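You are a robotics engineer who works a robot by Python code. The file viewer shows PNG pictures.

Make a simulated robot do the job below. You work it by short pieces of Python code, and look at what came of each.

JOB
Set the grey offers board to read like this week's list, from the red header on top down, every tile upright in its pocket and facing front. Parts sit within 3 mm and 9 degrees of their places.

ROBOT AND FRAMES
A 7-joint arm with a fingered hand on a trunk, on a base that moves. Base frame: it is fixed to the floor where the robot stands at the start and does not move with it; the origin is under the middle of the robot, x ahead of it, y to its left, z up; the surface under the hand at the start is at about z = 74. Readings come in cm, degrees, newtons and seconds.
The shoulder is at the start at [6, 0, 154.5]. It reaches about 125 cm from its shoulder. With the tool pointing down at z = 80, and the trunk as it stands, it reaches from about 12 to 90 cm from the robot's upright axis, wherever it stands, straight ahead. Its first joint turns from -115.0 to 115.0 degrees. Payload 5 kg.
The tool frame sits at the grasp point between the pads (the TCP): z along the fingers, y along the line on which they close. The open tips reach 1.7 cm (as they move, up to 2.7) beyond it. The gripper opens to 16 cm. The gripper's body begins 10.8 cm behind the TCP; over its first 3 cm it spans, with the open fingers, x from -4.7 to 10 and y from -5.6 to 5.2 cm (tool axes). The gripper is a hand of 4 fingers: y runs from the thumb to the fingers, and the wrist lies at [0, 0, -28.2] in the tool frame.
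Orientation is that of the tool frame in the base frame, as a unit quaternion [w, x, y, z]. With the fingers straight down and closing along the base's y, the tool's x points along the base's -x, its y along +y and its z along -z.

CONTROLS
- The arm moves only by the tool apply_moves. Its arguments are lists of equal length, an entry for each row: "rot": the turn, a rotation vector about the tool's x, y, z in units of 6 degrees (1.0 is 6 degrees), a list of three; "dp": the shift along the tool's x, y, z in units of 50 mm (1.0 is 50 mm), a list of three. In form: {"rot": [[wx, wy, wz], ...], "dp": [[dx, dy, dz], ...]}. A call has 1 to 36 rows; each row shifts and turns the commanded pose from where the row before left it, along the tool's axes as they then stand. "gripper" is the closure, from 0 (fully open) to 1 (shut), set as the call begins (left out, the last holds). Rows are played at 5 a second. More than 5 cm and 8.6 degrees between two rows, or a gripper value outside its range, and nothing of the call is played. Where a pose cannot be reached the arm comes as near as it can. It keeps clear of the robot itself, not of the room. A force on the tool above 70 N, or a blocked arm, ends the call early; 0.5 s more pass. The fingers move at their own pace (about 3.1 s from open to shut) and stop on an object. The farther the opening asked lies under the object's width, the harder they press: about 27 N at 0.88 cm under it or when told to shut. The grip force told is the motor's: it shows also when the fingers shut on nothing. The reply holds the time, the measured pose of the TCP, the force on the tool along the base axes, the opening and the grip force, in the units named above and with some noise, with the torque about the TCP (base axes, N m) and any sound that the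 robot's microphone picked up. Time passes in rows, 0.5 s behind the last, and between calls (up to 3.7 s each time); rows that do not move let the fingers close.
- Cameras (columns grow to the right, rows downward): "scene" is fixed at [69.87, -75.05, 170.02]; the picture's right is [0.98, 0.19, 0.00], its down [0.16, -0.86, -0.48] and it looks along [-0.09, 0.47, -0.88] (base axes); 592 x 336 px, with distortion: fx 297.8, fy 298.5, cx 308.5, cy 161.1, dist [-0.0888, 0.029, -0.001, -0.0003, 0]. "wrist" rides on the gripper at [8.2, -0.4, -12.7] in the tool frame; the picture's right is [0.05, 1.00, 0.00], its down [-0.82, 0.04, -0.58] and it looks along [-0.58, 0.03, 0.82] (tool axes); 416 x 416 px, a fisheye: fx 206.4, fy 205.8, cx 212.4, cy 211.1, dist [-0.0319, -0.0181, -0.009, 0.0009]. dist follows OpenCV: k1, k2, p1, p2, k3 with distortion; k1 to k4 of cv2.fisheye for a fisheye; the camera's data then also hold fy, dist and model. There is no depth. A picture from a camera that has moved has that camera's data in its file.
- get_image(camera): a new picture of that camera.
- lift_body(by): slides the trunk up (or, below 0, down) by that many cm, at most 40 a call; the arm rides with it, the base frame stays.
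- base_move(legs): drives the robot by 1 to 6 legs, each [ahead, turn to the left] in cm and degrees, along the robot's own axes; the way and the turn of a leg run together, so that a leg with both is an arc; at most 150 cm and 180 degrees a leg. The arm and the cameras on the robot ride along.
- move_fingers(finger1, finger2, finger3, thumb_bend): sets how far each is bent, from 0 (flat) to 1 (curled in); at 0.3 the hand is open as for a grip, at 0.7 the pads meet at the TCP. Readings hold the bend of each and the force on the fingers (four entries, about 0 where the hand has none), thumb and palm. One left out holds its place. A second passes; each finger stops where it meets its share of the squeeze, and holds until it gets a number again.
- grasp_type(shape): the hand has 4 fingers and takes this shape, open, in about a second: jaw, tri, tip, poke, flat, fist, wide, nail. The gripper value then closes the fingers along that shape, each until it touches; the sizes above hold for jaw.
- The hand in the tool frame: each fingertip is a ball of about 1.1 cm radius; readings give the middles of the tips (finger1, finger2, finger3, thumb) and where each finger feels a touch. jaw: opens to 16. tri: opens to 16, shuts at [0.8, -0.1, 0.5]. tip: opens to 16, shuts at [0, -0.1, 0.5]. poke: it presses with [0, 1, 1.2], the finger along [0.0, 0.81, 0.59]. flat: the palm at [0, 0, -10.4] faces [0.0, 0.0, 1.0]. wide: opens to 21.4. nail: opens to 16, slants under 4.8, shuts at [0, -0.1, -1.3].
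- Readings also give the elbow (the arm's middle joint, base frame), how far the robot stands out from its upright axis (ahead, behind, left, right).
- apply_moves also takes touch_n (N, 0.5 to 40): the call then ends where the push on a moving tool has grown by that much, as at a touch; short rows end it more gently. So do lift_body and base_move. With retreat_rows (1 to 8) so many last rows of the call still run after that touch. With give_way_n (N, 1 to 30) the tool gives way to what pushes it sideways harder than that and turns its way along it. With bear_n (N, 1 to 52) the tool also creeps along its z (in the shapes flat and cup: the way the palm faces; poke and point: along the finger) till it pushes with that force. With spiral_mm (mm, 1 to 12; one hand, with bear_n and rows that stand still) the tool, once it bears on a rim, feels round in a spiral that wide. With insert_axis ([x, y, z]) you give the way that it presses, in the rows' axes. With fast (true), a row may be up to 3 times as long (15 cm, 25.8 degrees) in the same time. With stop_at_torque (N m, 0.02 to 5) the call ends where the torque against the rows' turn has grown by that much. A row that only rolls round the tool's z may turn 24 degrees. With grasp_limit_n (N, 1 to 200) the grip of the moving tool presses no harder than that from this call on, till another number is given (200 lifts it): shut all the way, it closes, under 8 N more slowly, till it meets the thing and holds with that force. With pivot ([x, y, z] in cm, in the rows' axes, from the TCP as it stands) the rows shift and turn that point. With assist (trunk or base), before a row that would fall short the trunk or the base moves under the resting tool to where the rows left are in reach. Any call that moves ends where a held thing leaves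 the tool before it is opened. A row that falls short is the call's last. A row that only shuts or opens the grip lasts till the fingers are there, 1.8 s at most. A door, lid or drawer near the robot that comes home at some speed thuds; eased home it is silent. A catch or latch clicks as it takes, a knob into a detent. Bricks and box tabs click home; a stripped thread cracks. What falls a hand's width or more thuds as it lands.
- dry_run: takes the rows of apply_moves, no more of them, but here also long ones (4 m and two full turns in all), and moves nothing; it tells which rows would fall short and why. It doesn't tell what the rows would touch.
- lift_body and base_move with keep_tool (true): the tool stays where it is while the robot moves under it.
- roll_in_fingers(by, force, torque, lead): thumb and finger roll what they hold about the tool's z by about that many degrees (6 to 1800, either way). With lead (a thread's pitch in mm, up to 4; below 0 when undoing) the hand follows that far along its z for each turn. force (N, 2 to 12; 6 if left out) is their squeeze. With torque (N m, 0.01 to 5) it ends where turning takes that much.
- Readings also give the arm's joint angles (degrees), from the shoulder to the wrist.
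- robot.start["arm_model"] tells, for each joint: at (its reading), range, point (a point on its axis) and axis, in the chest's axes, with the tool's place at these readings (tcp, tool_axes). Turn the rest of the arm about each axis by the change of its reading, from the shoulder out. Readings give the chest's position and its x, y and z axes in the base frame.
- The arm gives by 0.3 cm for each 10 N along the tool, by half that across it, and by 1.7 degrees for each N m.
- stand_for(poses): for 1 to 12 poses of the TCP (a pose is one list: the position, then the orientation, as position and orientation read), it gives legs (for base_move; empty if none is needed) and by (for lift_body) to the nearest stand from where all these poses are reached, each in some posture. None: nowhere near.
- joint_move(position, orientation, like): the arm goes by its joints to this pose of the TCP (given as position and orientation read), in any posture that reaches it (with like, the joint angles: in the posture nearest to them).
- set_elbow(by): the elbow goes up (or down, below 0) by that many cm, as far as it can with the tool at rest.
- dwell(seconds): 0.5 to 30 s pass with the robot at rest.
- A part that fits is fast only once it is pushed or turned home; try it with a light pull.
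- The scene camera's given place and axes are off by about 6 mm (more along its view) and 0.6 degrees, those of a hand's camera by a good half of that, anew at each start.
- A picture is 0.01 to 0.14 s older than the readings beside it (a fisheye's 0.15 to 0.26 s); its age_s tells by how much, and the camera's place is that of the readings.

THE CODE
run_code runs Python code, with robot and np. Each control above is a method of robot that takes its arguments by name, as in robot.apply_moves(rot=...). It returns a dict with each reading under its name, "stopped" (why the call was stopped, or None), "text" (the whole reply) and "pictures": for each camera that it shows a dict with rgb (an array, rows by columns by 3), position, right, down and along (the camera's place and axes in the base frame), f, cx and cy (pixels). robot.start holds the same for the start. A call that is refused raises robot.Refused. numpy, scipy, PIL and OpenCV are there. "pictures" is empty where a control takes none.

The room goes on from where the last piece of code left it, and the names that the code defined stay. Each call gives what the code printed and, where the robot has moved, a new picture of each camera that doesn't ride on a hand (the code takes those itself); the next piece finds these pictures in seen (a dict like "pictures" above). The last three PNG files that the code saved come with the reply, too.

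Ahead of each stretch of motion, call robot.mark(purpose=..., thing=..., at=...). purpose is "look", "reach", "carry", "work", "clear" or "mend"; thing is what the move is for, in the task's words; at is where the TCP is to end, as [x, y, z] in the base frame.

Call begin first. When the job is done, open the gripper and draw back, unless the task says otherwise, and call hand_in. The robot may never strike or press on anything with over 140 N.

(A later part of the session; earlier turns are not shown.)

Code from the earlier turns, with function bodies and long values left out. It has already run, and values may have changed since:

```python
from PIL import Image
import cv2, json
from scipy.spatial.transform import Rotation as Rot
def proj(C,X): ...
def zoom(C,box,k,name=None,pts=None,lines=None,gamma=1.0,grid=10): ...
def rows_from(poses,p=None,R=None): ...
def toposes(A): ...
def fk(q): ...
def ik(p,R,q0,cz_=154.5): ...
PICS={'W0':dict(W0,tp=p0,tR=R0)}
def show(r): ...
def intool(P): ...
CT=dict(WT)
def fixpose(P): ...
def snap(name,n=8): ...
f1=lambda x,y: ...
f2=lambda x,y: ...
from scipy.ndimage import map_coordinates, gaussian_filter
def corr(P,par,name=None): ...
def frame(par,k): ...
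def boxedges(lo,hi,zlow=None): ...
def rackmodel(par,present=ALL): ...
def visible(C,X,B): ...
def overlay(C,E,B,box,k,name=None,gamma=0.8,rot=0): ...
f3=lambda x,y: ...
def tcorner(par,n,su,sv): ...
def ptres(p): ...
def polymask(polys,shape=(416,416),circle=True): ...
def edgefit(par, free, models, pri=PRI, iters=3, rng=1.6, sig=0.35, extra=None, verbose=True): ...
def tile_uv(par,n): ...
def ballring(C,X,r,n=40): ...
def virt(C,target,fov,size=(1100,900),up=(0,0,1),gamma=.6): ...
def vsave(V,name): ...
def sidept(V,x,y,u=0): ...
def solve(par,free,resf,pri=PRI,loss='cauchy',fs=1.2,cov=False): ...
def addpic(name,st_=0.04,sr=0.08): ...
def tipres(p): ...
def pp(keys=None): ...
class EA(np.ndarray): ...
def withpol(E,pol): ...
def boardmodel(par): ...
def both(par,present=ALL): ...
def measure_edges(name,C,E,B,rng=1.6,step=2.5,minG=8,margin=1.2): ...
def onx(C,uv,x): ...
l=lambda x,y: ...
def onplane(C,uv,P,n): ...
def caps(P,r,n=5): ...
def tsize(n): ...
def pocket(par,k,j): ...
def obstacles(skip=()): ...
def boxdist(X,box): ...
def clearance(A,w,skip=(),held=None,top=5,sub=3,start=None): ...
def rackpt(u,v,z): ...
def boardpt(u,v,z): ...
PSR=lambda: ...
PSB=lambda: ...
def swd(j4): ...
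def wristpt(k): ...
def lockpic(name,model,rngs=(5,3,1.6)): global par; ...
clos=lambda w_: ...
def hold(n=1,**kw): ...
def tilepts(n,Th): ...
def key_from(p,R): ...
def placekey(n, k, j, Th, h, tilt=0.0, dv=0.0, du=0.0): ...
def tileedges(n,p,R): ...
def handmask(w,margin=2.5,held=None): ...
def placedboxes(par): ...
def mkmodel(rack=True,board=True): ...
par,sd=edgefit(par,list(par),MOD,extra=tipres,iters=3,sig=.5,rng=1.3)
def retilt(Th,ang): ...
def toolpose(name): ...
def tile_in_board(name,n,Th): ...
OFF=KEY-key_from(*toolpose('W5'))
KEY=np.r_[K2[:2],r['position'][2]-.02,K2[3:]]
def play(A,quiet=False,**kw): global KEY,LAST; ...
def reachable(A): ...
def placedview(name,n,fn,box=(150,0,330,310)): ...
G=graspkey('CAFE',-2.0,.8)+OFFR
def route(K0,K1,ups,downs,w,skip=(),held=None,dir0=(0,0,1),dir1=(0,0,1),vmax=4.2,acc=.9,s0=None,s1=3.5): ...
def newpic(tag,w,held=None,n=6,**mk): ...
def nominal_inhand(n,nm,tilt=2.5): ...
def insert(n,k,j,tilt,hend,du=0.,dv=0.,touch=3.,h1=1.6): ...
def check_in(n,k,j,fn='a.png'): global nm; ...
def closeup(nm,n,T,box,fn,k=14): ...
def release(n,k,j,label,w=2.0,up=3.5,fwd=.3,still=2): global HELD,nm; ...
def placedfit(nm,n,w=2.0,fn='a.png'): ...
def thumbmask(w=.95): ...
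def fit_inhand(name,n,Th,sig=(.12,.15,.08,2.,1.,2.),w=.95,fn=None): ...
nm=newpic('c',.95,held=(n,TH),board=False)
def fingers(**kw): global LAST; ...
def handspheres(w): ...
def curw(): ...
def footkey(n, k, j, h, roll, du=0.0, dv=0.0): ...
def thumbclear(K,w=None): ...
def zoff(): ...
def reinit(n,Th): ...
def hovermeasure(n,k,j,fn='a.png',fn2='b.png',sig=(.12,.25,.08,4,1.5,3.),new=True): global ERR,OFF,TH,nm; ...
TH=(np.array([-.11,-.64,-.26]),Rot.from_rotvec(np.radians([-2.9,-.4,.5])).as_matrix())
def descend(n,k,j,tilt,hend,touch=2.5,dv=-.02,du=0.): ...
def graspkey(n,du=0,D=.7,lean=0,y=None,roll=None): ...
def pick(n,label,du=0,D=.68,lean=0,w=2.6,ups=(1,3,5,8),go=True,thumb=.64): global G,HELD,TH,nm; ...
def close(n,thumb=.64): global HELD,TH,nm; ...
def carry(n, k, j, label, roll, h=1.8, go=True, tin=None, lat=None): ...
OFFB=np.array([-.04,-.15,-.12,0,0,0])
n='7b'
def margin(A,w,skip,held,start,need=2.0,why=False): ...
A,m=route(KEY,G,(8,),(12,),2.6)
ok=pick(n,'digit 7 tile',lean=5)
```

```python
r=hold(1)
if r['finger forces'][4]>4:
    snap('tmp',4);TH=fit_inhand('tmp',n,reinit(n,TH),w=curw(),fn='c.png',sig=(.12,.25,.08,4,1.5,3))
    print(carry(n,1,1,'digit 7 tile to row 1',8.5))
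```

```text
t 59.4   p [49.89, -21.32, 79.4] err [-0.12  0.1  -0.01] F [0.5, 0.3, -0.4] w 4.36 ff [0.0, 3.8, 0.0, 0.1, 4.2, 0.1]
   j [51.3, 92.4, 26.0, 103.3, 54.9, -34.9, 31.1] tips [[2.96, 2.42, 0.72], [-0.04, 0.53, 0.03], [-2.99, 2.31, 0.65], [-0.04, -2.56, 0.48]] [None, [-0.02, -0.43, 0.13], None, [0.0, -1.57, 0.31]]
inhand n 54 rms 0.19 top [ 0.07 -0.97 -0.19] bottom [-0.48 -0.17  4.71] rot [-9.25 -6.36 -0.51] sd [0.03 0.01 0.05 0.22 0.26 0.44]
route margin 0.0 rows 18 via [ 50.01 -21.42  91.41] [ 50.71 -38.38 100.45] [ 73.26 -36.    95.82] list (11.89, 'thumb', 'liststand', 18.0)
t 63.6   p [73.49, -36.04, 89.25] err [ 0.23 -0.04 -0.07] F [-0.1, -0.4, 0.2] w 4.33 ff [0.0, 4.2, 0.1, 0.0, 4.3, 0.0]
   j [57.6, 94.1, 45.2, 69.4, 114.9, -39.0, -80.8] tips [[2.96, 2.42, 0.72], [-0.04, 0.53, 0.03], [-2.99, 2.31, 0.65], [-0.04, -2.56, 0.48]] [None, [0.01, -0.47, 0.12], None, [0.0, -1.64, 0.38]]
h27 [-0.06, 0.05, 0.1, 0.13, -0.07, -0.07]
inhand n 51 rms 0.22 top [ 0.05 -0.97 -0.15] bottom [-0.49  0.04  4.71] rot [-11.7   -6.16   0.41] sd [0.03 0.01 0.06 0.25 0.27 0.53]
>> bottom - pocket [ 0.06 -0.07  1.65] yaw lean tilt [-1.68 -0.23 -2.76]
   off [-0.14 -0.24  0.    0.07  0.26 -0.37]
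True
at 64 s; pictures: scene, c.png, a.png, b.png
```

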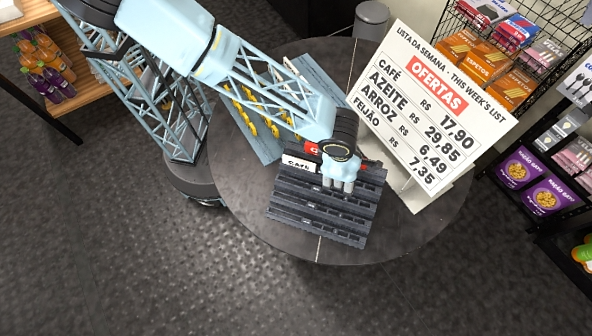

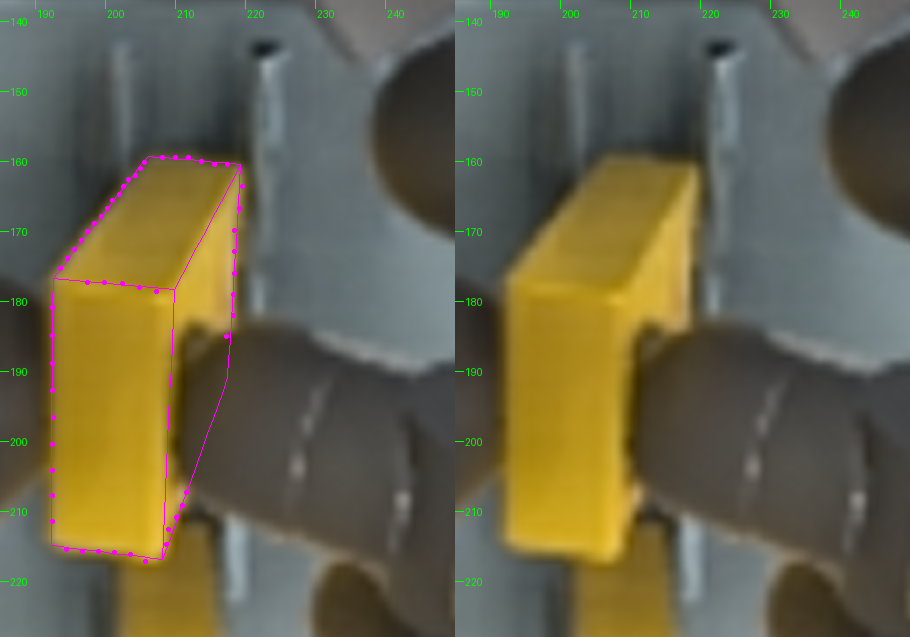

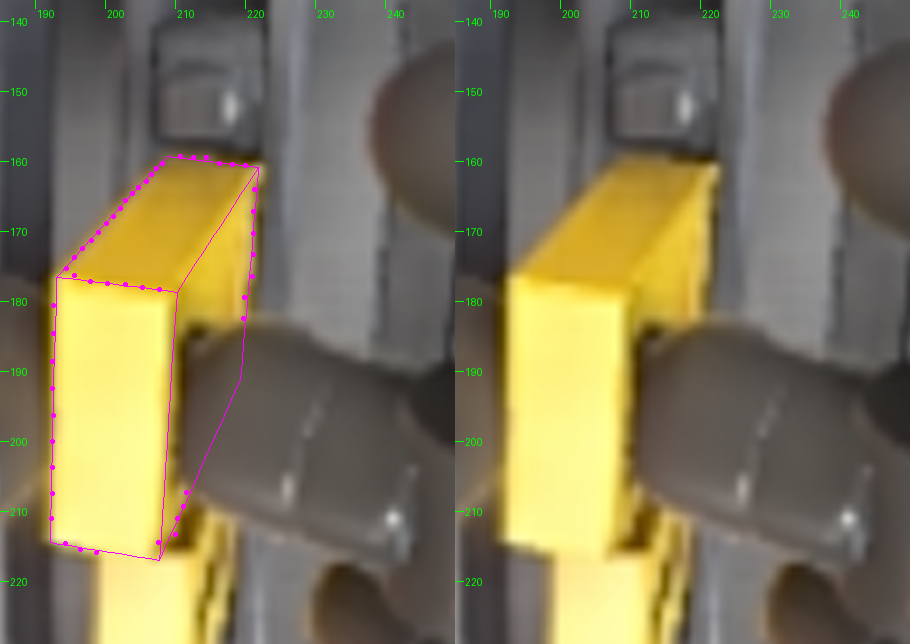

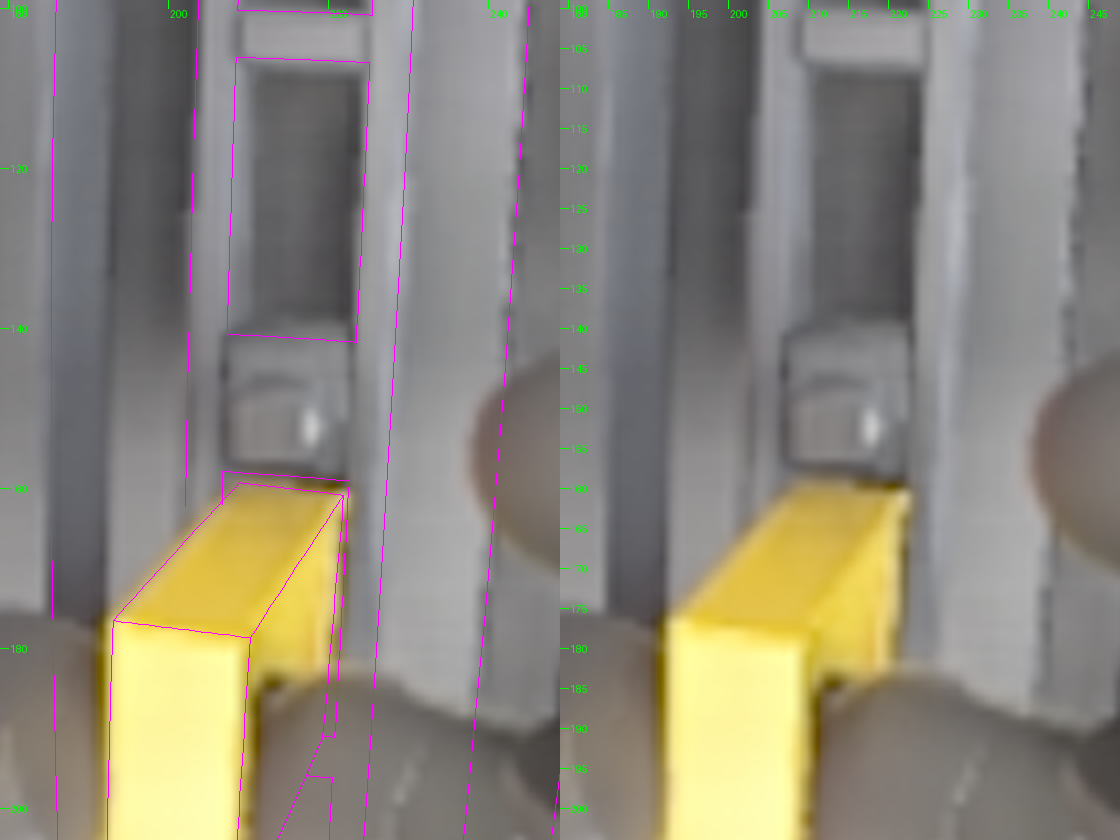

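```python
print('now',thumbclear(KEY-OFF))
for tl in (0,2,4,6,8): print(tl,[thumbclear(placekey(n,1,1,TH,h,tl,dv=.05))[0] for h in (.7,.4,.1)],placekey(n,1,1,TH,.4,tl)[3:])
```

```text
now [(0.36, 'thumb', 'PHDR', 0.0), (1.17, 'f3', 'P1b', 0.0), (1.43, 'f2', 'P1b', 0.0)]
0 [(0.26, 'thumb', 'PHDR', 0.0), (0.17, 'thumb', 'PHDR', 0.0), (0.04, 'thumb', 'PHDR', 0.0)] [-96.99   6.29  11.66]
2 [(0.57, 'thumb', 'PHDR', 0.0), (0.48, 'thumb', 'PHDR', 0.0), (0.36, 'thumb', 'PHDR', 0.0)] [-96.99   6.32  13.65]
4 [(0.88, 'thumb', 'PHDR', 0.0), (0.79, 'thumb', 'PHDR', 0.0), (0.69, 'thumb', 'PHDR', 0.0)] [-96.98   6.36  15.65]
6 [(1.19, 'thumb', 'P1b', 0.0), (1.11, 'thumb', 'PHDR', 0.0), (1.02, 'thumb', 'PHDR', 0.0)] [-96.97   6.4   17.65]
8 [(1.17, 'thumb', 'P1b', 0.0), (1.1, 'thumb', 'P1b', 0.0), (1.07, 'thumb', 'P1b', 0.0)] [-96.95   6.44  19.65]
at 64 s; pictures: none, as the robot has not moved
```

```python
def stageB(n,k,j,tilt,h=1.58,dv=0.,du=0.):
    off=zoff();K1=placekey(n,k,j,TH,h,tilt,dv=dv,du=du)+off;print('stage B step',K1-KEY)
    big=abs(K1-KEY)[3:].max()>2.5
    r=play([(KEY+K1)/2,K1,K1] if big else [K1,K1]);hovermeasure(n,k,j);return r
print(clearance([placekey(n,1,1,TH,.1,3)],curw(),[n],start=placekey(n,1,1,TH,1.6,3),top=6))
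r=stageB(n,1,1,3)
```

```text
[(0.58, 'thumb', 'PHDR', 1.0), (1.17, 'thumb', 'P1b', 1.0), (1.26, 'thumb', 'board1', 1.0), (1.35, 'thumb', 'board0', 1.0), (1.4, 'f2', 'P1b', 0.3), (1.51, 'f3', 'P1b', 0.0)]
stage B step [-0.11 -0.38 -0.19  1.75  0.34  5.75]
t 64.7   p [73.25, -36.35, 89.01] err [ 0.1   0.03 -0.12] F [-0.5, -0.2, 0.1] w 4.33 ff [0.0, 4.2, 0.1, 0.0, 4.2, 0.1]
   j [60.9, 97.9, 50.5, 65.6, 119.1, -43.3, -91.5] tips [[2.96, 2.42, 0.72], [-0.04, 0.53, 0.03], [-2.99, 2.31, 0.65], [-0.04, -2.56, 0.48]] [None, [-0.06, -0.36, 0.14], None, [0.06, -1.63, 0.35]]
h28 [-0.24, 0.03, 0.06, -0.18, -0.26, -0.21]
inhand n 46 rms 0.17 top [ 0.05 -0.98 -0.12] bottom [-0.49  0.04  4.74] rot [-11.85  -6.19   0.38] sd [0.03 0.01 0.06 0.25 0.28 0.56]
>> bottom - pocket [-0.02  0.01  1.51] yaw lean tilt [0.19 0.28 2.68]
   off [-0.11 -0.26  0.01 -0.17 -0.06 -0.2 ]
at 65 s; pictures: scene, a.png, b.png
```

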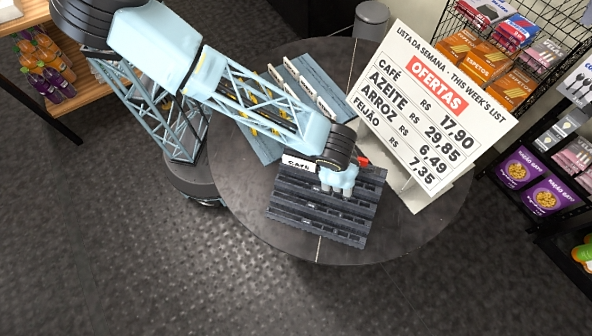

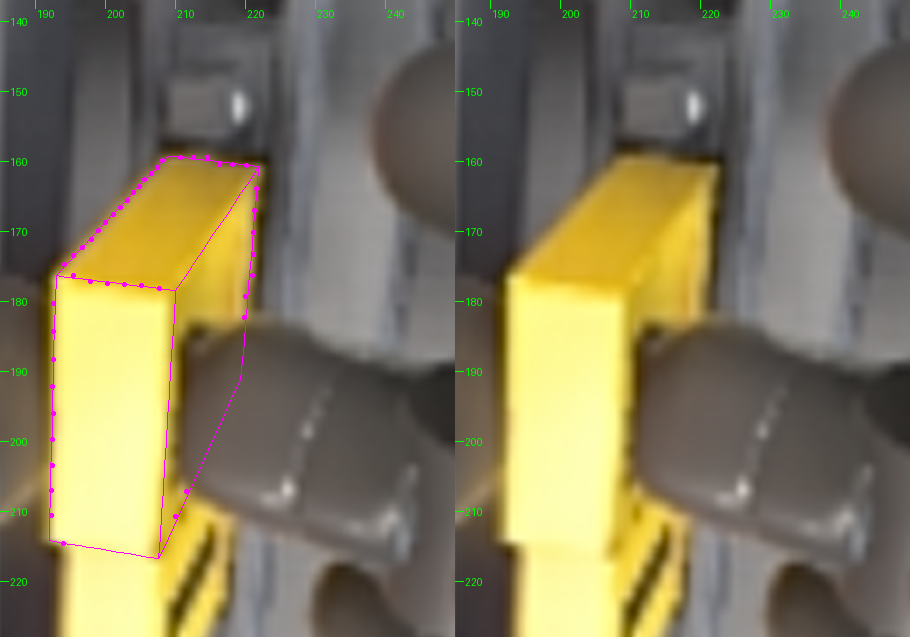

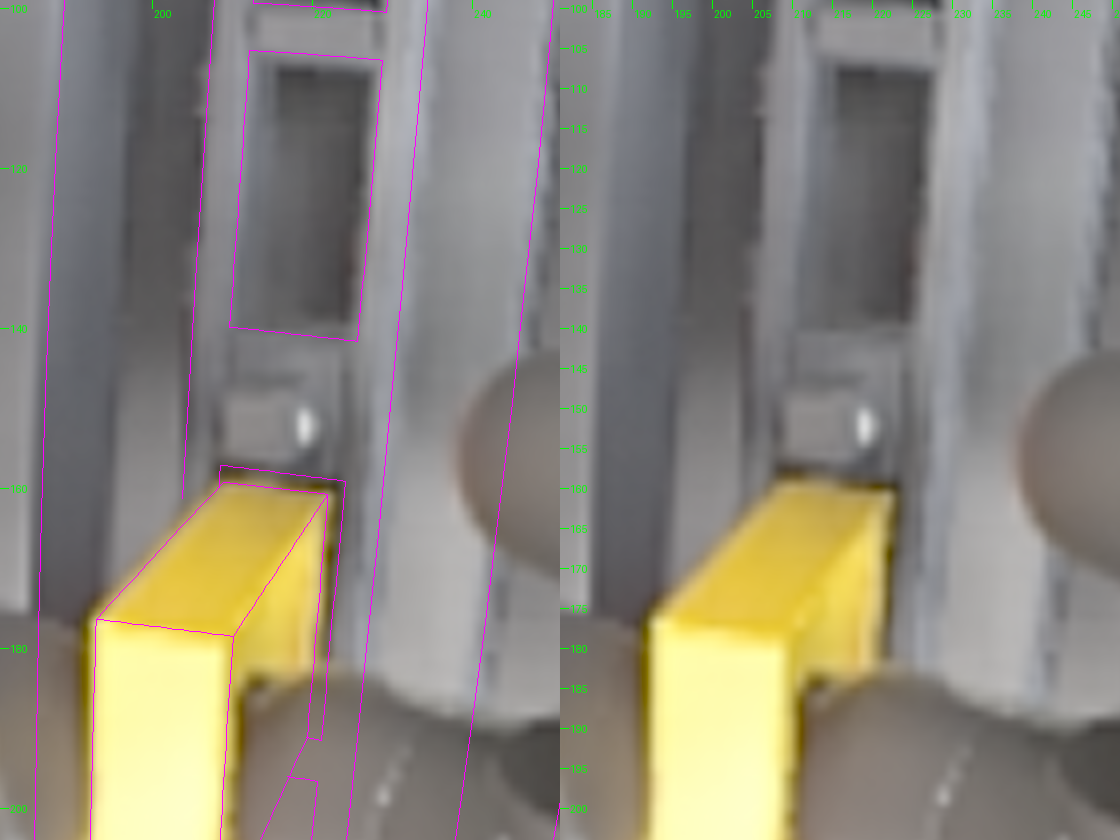

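```python
import inspect
def descend(n,k,j,tilt,hend,touch=2.5,dv=-.01,du=0.):
    global nm,ERR
    off=zoff();h0=ERR[2]+OFF[2]-off[2];tt=np.tan(np.radians(tilt))
    hs=[max(h0-.2,min(h0,1.42))];hs+=[max(min(hs[0]-.17,1.5),1.22)];hs+=list(np.linspace(hs[-1],hend,int(np.ceil((hs[-1]-hend)/.3))+1)[1:])
    A=np.array([placekey(n,k,j,TH,h,tilt,du=du,dv=dv+(max(1.1-h,0))*(.5*tt+.02))+off for h in hs])
    print('first step',A[0]-KEY,'end clearance',thumbclear(A[-1]-off))
    r=play(A,touch_n=touch)
    nm=newpic('i',curw(),held=(n,TH),rack=False);pb,ang=tile_in_board(nm,n,TH);ERR=np.r_[pb-pocket(par,k,j),ang];print('>> foot - pocket',ERR[:3],'yaw lean tilt',ang)
    # has the tile shifted in the hand?  compare its top face before and after
    prev=[k_ for k_ in PICS if k_[0]=='h'][-1];Et,_=tileedges(n,*TH);uv=proj(corr(CT,par),Et[:4,0]);x0,y0=(uv.min(0)-3).astype(int);x1,y1=(uv.max(0)+4).astype(int)
    ims=[PICS[q]['rgb'][y0:y1,x0:x1] for q in (prev,nm)];ms=[gaussian_filter((i_[...,0]+i_[...,1])/2,.6).astype(np.float32) for i_ in ims]
    try: sh=cv2.findTransformECC(ms[0],ms[1],np.eye(2,3,dtype=np.float32),cv2.MOTION_TRANSLATION)[1][:,2]
    except Exception: sh=np.array([9,9])
    print('   top face shift px',sh)
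    Is=[zoom(PICS[q],(175,int(uv[:,1].min())-45,250,int(uv[:,1].max())+15),6 if len(n)<3 else 3.5,None,gamma=.7) for q in (prev,nm)];I=Image.new('RGB',(Is[0].width*2,Is[0].height));I.paste(Is[0],(0,0));I.paste(Is[1],(Is[0].width,0));I.save('b.png')
    return r,bool(ERR[2]<hend+.33 and abs(sh[1])<1.2 and abs(sh[0])<4)
def relw(): return float(np.clip(np.interp(curw()[0],[1.68,2.86],[1,3.2])+.15,1.8,2.7))
r,ok=descend(n,1,1,3,.2);print(ok)
if ok: r=release(n,1,1,'digit 7 tile',w=relw(),up=3.5,fwd=.3);placedfit(nm,n)
```

```text
first step [ 0.03 -0.05 -0.09 -0.25 -0.28  0.32] end clearance [(0.62, 'thumb', 'PHDR', 0.0), (1.18, 'thumb', 'P1b', 0.0), (1.31, 'thumb', 'board1', 0.0)]
t 66.3   p [73.21, -36.19, 87.72] err [ 0.03  0.19 -0.1 ] F [-0.5, 0.2, 0.9] w 4.32 ff [0.0, 4.1, 0.1, 0.0, 4.3, 0.0]
   j [60.1, 99.0, 49.8, 64.0, 120.1, -42.6, -92.2] tips [[2.96, 2.42, 0.72], [-0.04, 0.53, 0.03], [-2.99, 2.31, 0.65], [-0.04, -2.56, 0.48]] [None, [-0.03, -0.33, 0.15], None, [0.03, -1.67, 0.29]]
i29 [-0.12, 0.07, -0.04, 0.02, -0.1, 0.31]
>> foot - pocket [0.   0.12 0.23] yaw lean tilt [0.12 0.07 3.06]
   top face shift px [-0.04 -2.22]
False
at 66 s; pictures: scene, b.png
```

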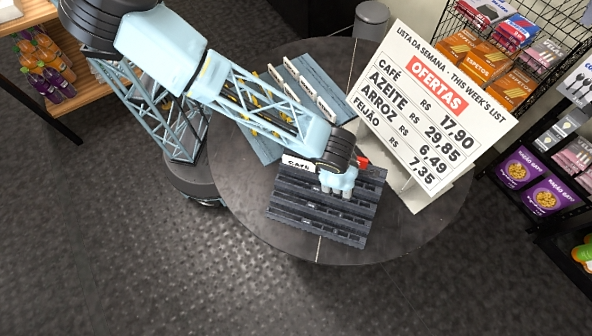

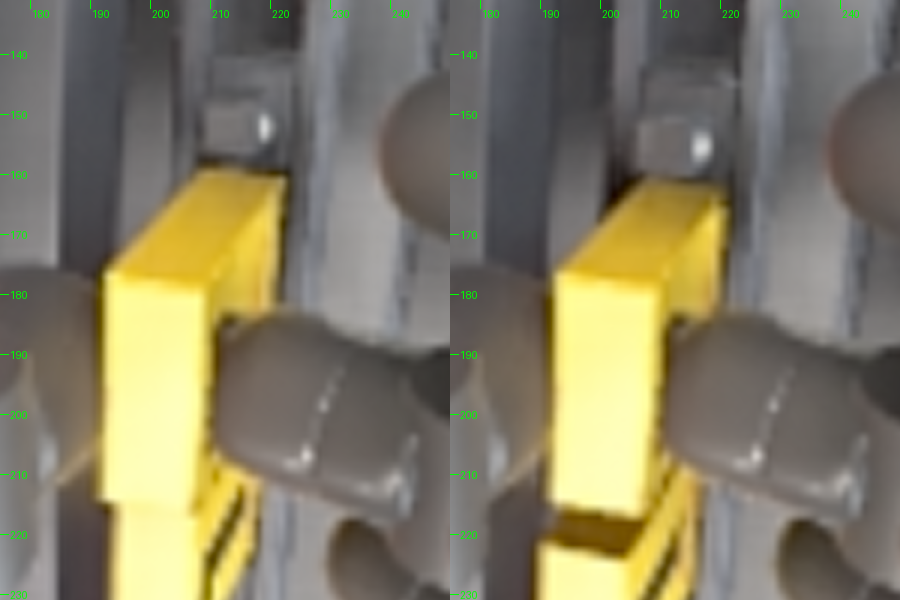

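```python
def descend(n,k,j,tilt,hend,touch=2.5,dv=-.05,du=0.):
    global nm,ERR
    off=zoff();h0=ERR[2]+OFF[2]-off[2];tt=np.tan(np.radians(tilt))
    hs=[max(h0-.2,min(h0,1.42))];hs+=[max(min(hs[0]-.17,1.5),1.22)];hs+=list(np.linspace(hs[-1],hend,int(np.ceil((hs[-1]-hend)/.3))+1)[1:])
    A=np.array([placekey(n,k,j,TH,h,tilt,du=du,dv=dv+(max(1.1-h,0))*(.5*tt))+off for h in hs])
    print('first step',A[0]-KEY,'end clearance',thumbclear(A[-1]-off))
    r=play(A,touch_n=touch)
    nm=newpic('i',curw(),held=(n,TH),rack=False);pb,ang=tile_in_board(nm,n,TH);ERR=np.r_[pb-pocket(par,k,j),ang];print('>> foot - pocket',ERR[:3],'yaw lean tilt',ang)
    prev=[k_ for k_ in PICS if k_[0]=='h'][-1];Et,_=tileedges(n,*TH);uv=proj(corr(CT,par),Et[:4,0]);e=uv[1:3];x0,x1=int(e[:,0].min()-4),int(e[:,0].max()+5);y0,y1=int(e[:,1].mean()-6),int(e[:,1].mean()+14)
    ms=[gaussian_filter(PICS[q]['rgb'][y0:y1,x0:x1,1],.6).astype(np.float32) for q in (prev,nm)]
    try: sh=cv2.findTransformECC(ms[0],ms[1],np.eye(2,3,dtype=np.float32),cv2.MOTION_TRANSLATION)[1][:,2]
    except Exception: sh=np.array([9,9])
    print('   top face shift px',sh)
    Is=[zoom(PICS[q],(175,int(uv[:,1].min())-45,250,int(uv[:,1].max())+15),6 if len(n)<3 else 3.5,None,gamma=.7) for q in (prev,nm)];I=Image.new('RGB',(Is[0].width*2,Is[0].height));I.paste(Is[0],(0,0));I.paste(Is[1],(Is[0].width,0));I.save('b.png')
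    return r,bool(ERR[2]<hend+.33 and abs(sh[1])<1. and abs(sh[0])<4)
r=release(n,1,1,'digit 7 tile',w=relw(),up=3.5,fwd=.3);placedfit(nm,n)
```

```text
release clearance [(0.84, 'thumb', 'PHDR', 0.0), (1.04, 'thumb', 'P1b', 0.0)]
t 68.2   p [73.21, -36.47, 91.21] err [ 0.07  0.21 -0.11] F [-0.9, -0.5, 0.5] w 2.71 ff [0.1, 0.0, 0.0, 0.1, 0.1, 0.0]
r30 [-0.07, -0.03, 0.38, 0.07, -0.2, -0.3]
at 68 s; pictures: scene, a.png
```

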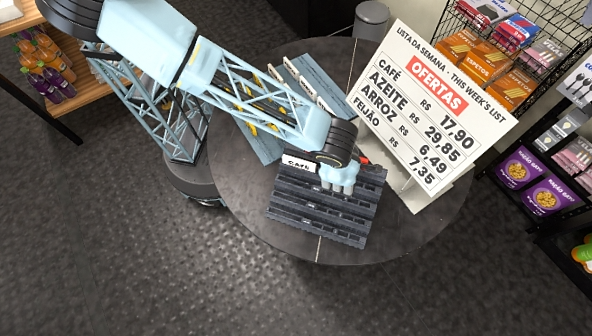

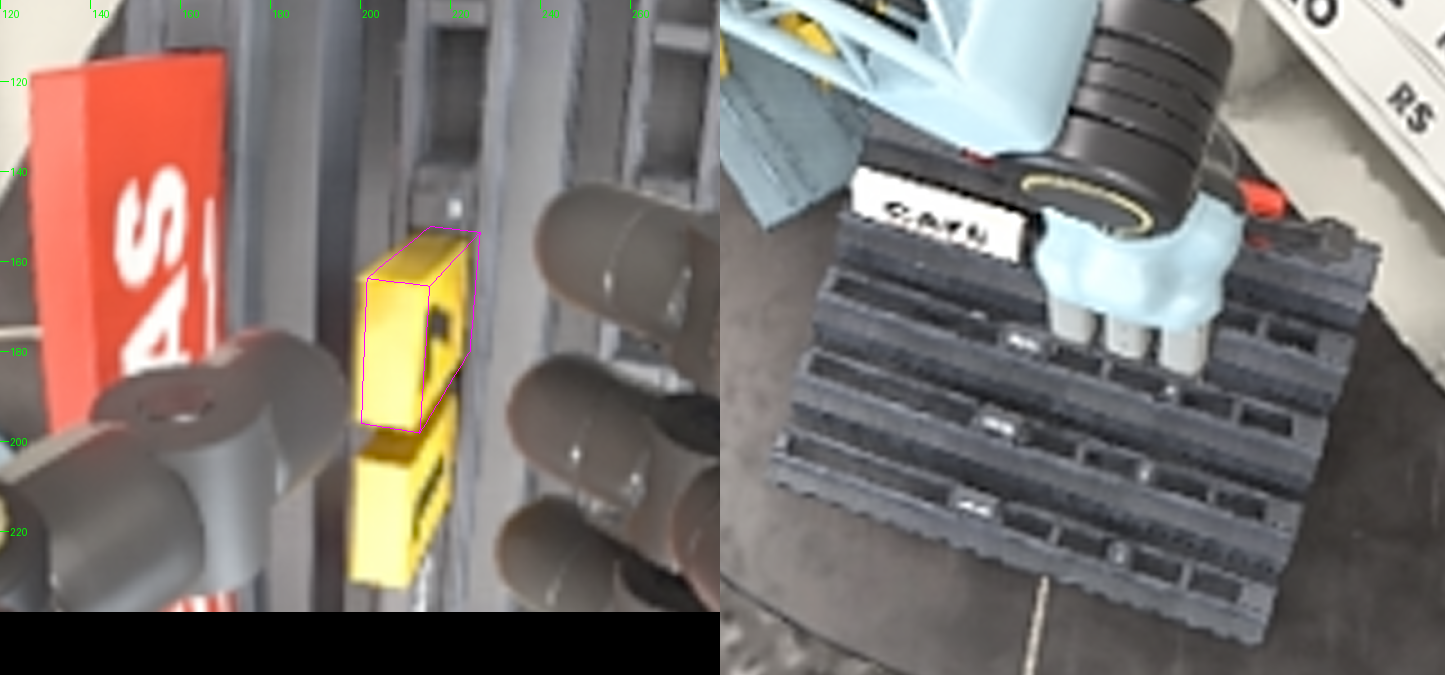

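```python
def expected(n):
    rv=np.degrees(Rot.from_matrix(TH[1]).as_rotvec());top=TH[0].copy()
    if len(n)>2: rv[0]=4.;top[1]=.11
    elif rv[0]<-4: rv[0]=-11.3;top[1]=top[1]-.1
    return top,Rot.from_rotvec(np.radians(rv)).as_matrix()
def carry(n,k,j,label,tilt,h=1.85,go=True):
    T=expected(n);HV=placekey(n,k,j,T,h,tilt)+OFFB
    A,m=route(KEY,HV,(7,9,12),(6.5,8.5,11,14),curw(),skip=[n],held=tilepts(n,T),s0=2.,s1=4.2)
    if m<0 or not reachable(A) or not go: print(clearance(A,curw(),[n],tilepts(n,T),top=8));return False
    robot.mark(purpose='carry',thing=label,at=(HV[:3]-[0,0,h-.2]).tolist())
    r=play(A)
    if r['stopped']: return False
    global TH
    TH=T;hovermeasure(n,k,j);return True
print(LAST['elbow'])
OFFB=np.array([-.1,-.22,-.05,0,0,0])
n='9a'
if pick(n,'digit 9 tile',D=.8): print(carry(n,1,2,'digit 9 tile to row 1',3))
```

```text
[32.49, -41.88, 146.48]
route margin 0.0 rows 19 via [ 73.14 -36.68  92.32] [ 54.94 -32.49  95.21] [ 30.13 -10.13  86.29] list (13.37, 'thumb', 'liststand', 0.0)
at grasp [(0.99, 'f1', '9b', 0.0), (0.99, 'f3', '8b', 0.0), (1.48, 'thumb', '5b', 0.0), (3.08, 'thumb', 'rack', 0.0)]
t 72.9   p [30.19, -10.02, 79.37] err [0.06 0.11 0.08] F [-0.4, -1.0, -0.1] w 2.66 ff [0.0, 0.0, 0.0, 0.0, 0.0, 0.0]
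g31 [0.02, 0.06, -0.16, -0.22, -0.17, -0.06]
grasp err uvz [0.2  0.05 0.01] [ 0.34 -0.02  0.15]
t 74.2 None p [30.22, -10.07, 79.38] w 4.32 gf 2.6 ff [0.0, 2.8, 0.1, 0.0, 2.9, 0.0] bend [0.64, 0.74, 0.63, 0.64] 
   tips [[3.06, 2.29, 0.71], [-0.02, 0.38, -0.22], [-2.87, 2.38, 0.69], [0.0, -2.73, 0.52]] [None, [0.12, -0.43, 0.23], None, [-0.03, -1.56, 0.31]]
c32 [-0.05, 0.07, -0.08, -0.18, -0.18, -0.04]
inhand n 54 rms 0.28 top [-0.4  -1.   -0.08] bottom [-0.29 -0.1   4.83] rot [-10.43   1.24  -0.44] sd [0.03 0.01 0.05 0.28 0.33 0.48]
route margin 0.14 rows 21 via [ 30.13 -10.13  86.29] [ 58.55 -32.99 100.04] [ 78.38 -37.25  95.91] list (9.37, 'thumb', 'liststand', 21.0)
t 79.0   p [78.41, -37.08, 89.34] err [ 0.03  0.17 -0.07] F [-0.1, 0.7, -1.2] w 4.3 ff [0.0, 7.2, 0.0, 0.0, 7.1, 0.0]
   j [50.2, 103.5, 56.6, 42.8, 122.8, -60.1, -98.4] tips [[3.06, 2.29, 0.71], [0.03, 0.21, -0.18], [-2.87, 2.38, 0.69], [0.04, -2.63, 0.38]] [None, [0.04, -0.4, -0.14], None, [-0.02, -1.56, 0.17]]
h33 [-0.05, 0.09, -0.03, 0.02, 0.11, -0.1]
inhand n 53 rms 0.22 top [-0.32 -1.05 -0.23] bottom [-0.28 -0.26  4.7 ] rot [-9.02  0.44 -0.24] sd [0.03 0.01 0.05 0.23 0.29 0.44]
>> bottom - pocket [0.04 0.16 2.09] yaw lean tilt [-0.11 -1.06  5.63]
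   off [-0.15 -0.23 -0.13 -0.01  0.26 -0.35]
True
at 79 s; pictures: scene, c.png, a.png, b.png
```

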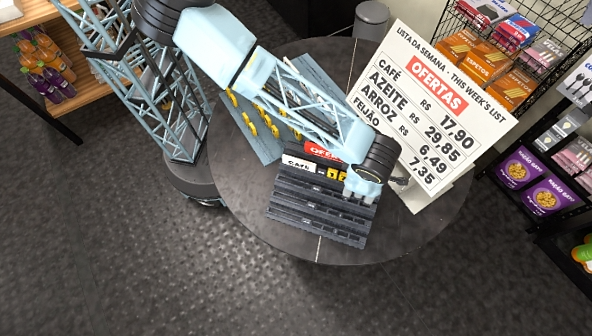

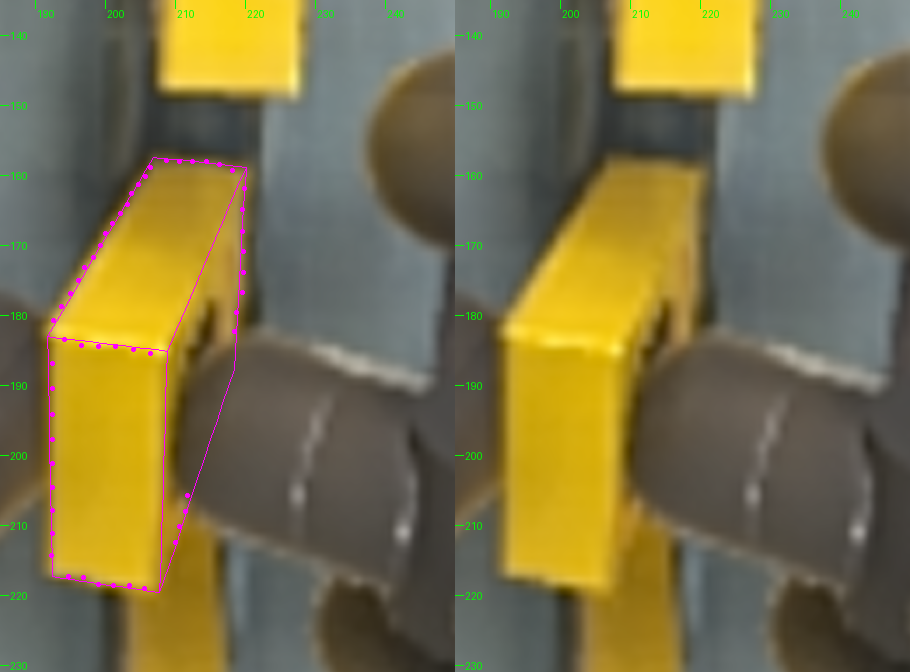

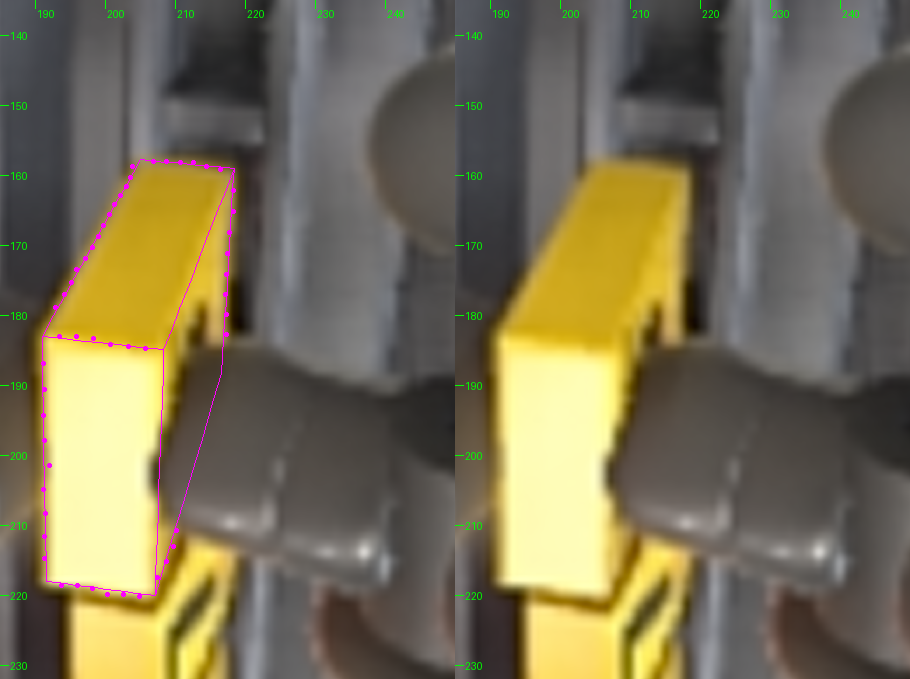

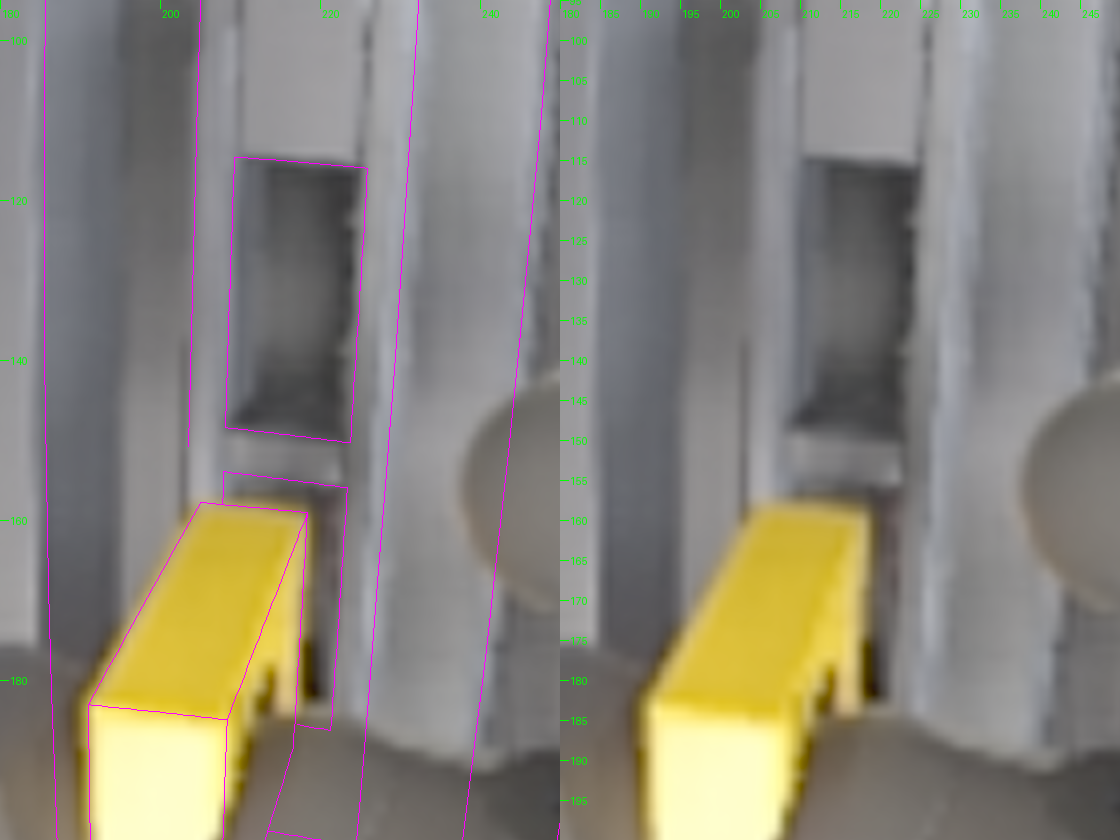

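```python
def finish(n,k,j,label,tilt,hend=.2,fwd=.3,dv=-.03):
    if abs(ERR[0])>.09 or abs(ERR[1]-dv)>.09 or abs(ERR[5]-tilt)>2.5 or abs(ERR[3])>(2.2 if len(n)<3 else .6) or abs(ERR[4])>1.5:
        stageB(n,k,j,tilt,dv=dv)
    if abs(ERR[0])>.16 or abs(ERR[1]-dv)>.16 or abs(ERR[5]-tilt)>3: print('not aligned');return False
    r,ok=descend(n,k,j,tilt,hend)
    if not ok: print('not in');return False
    release(n,k,j,label,w=relw(),up=3.5,fwd=fwd);placedfit(nm,n);return True
print(finish(n,1,2,'digit 9 tile',5))
```

```text
stage B step [-0.14 -0.12 -0.38  0.28  1.1  -0.62]
t 79.4   p [78.23, -37.3, 89.14] err [-0.01  0.07  0.11] F [-0.5, 0.7, 0.1] w 4.3 ff [0.0, 7.2, 0.0, 0.0, 7.1, 0.0]
   j [50.8, 103.2, 55.9, 44.6, 121.9, -58.3, -97.3] tips [[3.06, 2.29, 0.71], [0.03, 0.21, -0.18], [-2.87, 2.38, 0.69], [0.04, -2.63, 0.38]] [None, [-0.09, -0.38, -0.08], None, [0.0, -1.63, 0.1]]
h34 [-0.01, -0.15, -0.31, 0.52, 0.42, -0.08]
inhand n 53 rms 0.22 top [-0.27 -1.04 -0.32] bottom [-0.25 -0.27  4.62] rot [-8.94  0.25  0.16] sd [0.03 0.01 0.05 0.23 0.29 0.44]
>> bottom - pocket [0.09 0.12 1.85] yaw lean tilt [-0.43 -0.92  5.17]
   off [-0.28 -0.37 -0.21  0.14  0.95 -0.44]
first step [-0.17 -0.13 -0.19  0.58  0.95 -0.17] end clearance [(0.67, 'thumb', 'PHDR', 0.0), (1.33, 'thumb', 'board0', 0.0), (1.36, 'thumb', 'board1', 0.0)]
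t 80.8 STOP: stopped in row 4: the force on the tool changed by as much as was aske p [78.25, -37.43, 88.5] err [0.18 0.07 0.  ] F [-0.2, 1.3, 2.1] w 4.41 ff [0.1, 5.4, 0.0, 0.1, 5.3, 0.0]
   j [51.5, 103.4, 55.9, 45.3, 121.4, -56.8, -97.5] tips [[3.06, 2.29, 0.71], [0.04, 0.05, -0.16], [-2.87, 2.38, 0.69], [0.05, -2.64, 0.6]] [None, [-0.01, -0.46, 0.49], None, [-0.04, -1.8, 0.36]]
i35 [-0.0, 0.11, 0.09, -0.12, 0.0, -0.18]
>> foot - pocket [-0.   -0.32  1.16] yaw lean tilt [-0.32  0.72  4.68]
   top face shift px [-3.14 -1.14]
not in
False
at 81 s; pictures: scene, a.png, b.png
```

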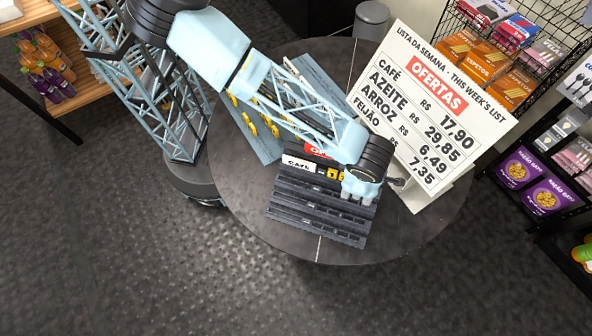

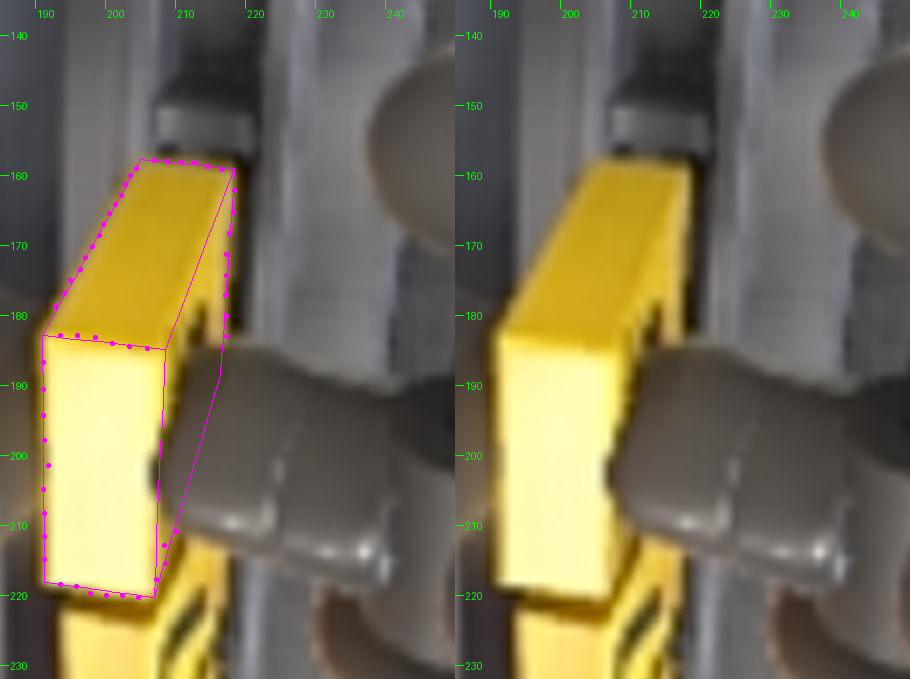

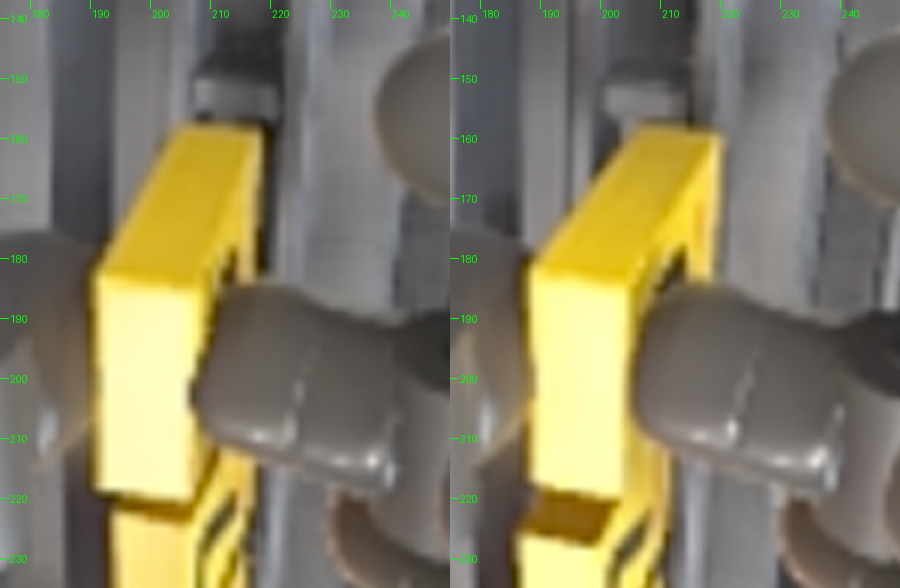

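```python
robot.mark(purpose='mend',thing='digit 9 tile resting on the pocket rim',at=(KEY[:3]+[0,.35,.4]).tolist())
hovermeasure(n,1,2,new=False,sig=(.12,.25,.3,4,2,3))
def stageB(n,k,j,tilt,h=1.58,dv=0.,du=0.,lift=False):
    off=zoff();K1=placekey(n,k,j,TH,h,tilt,dv=dv,du=du)+off;print('stage B step',K1-KEY)
    big=abs(K1-KEY)[3:].max()>2.5
    first=KEY+(K1-KEY)*([.2,.2,1,.2,.2,.2] if lift else [.6]*6)
    r=play([first,K1,K1,K1,K1,K1]);hovermeasure(n,k,j);return r
r=stageB(n,1,2,4,h=1.62,dv=-.03,lift=True)
```

```text
inhand n 50 rms 0.22 top [-0.15 -1.23 -0.43] bottom [-0.22 -0.13  4.45] rot [-12.68  -0.75   0.56] sd [0.04 0.01 0.06 0.25 0.29 0.53]
>> bottom - pocket [ 0.03 -0.49  1.29] yaw lean tilt [-0.64 -0.32  0.94]
   off [-0.18 -0.14 -0.07  0.35  0.22 -0.12]
stage B step [-0.    0.24  0.23  0.73  0.37  3.06]
t 82.2   p [78.09, -37.3, 88.59] err [ 0.02 -0.04 -0.14] F [0.2, 0.2, 0.0] w 4.2 ff [0.0, 7.8, 0.0, 0.1, 7.8, 0.1]
   j [52.2, 104.5, 58.0, 44.0, 123.0, -58.3, -101.4] tips [[3.06, 2.29, 0.71], [0.04, 0.32, -0.19], [-2.87, 2.38, 0.69], [0.03, -2.47, 0.53]] [None, [-0.02, -0.23, 0.12], None, [-0.02, -1.45, 0.37]]
h36 [-0.08, 0.18, 0.06, -0.08, -0.17, -0.04]
inhand n 48 rms 0.19 top [-0.14 -0.94 -0.44] bottom [-0.27 -0.13  4.5 ] rot [-9.33 -1.49  0.59] sd [0.03 0.01 0.05 0.24 0.28 0.52]
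>> bottom - pocket [-0.21 -0.02  1.45] yaw lean tilt [ 0.48 -0.41  7.41]
   off [-0.01 -0.16  0.02 -0.14 -0.14 -0.18]
at 82 s; pictures: scene, a.png, b.png
```

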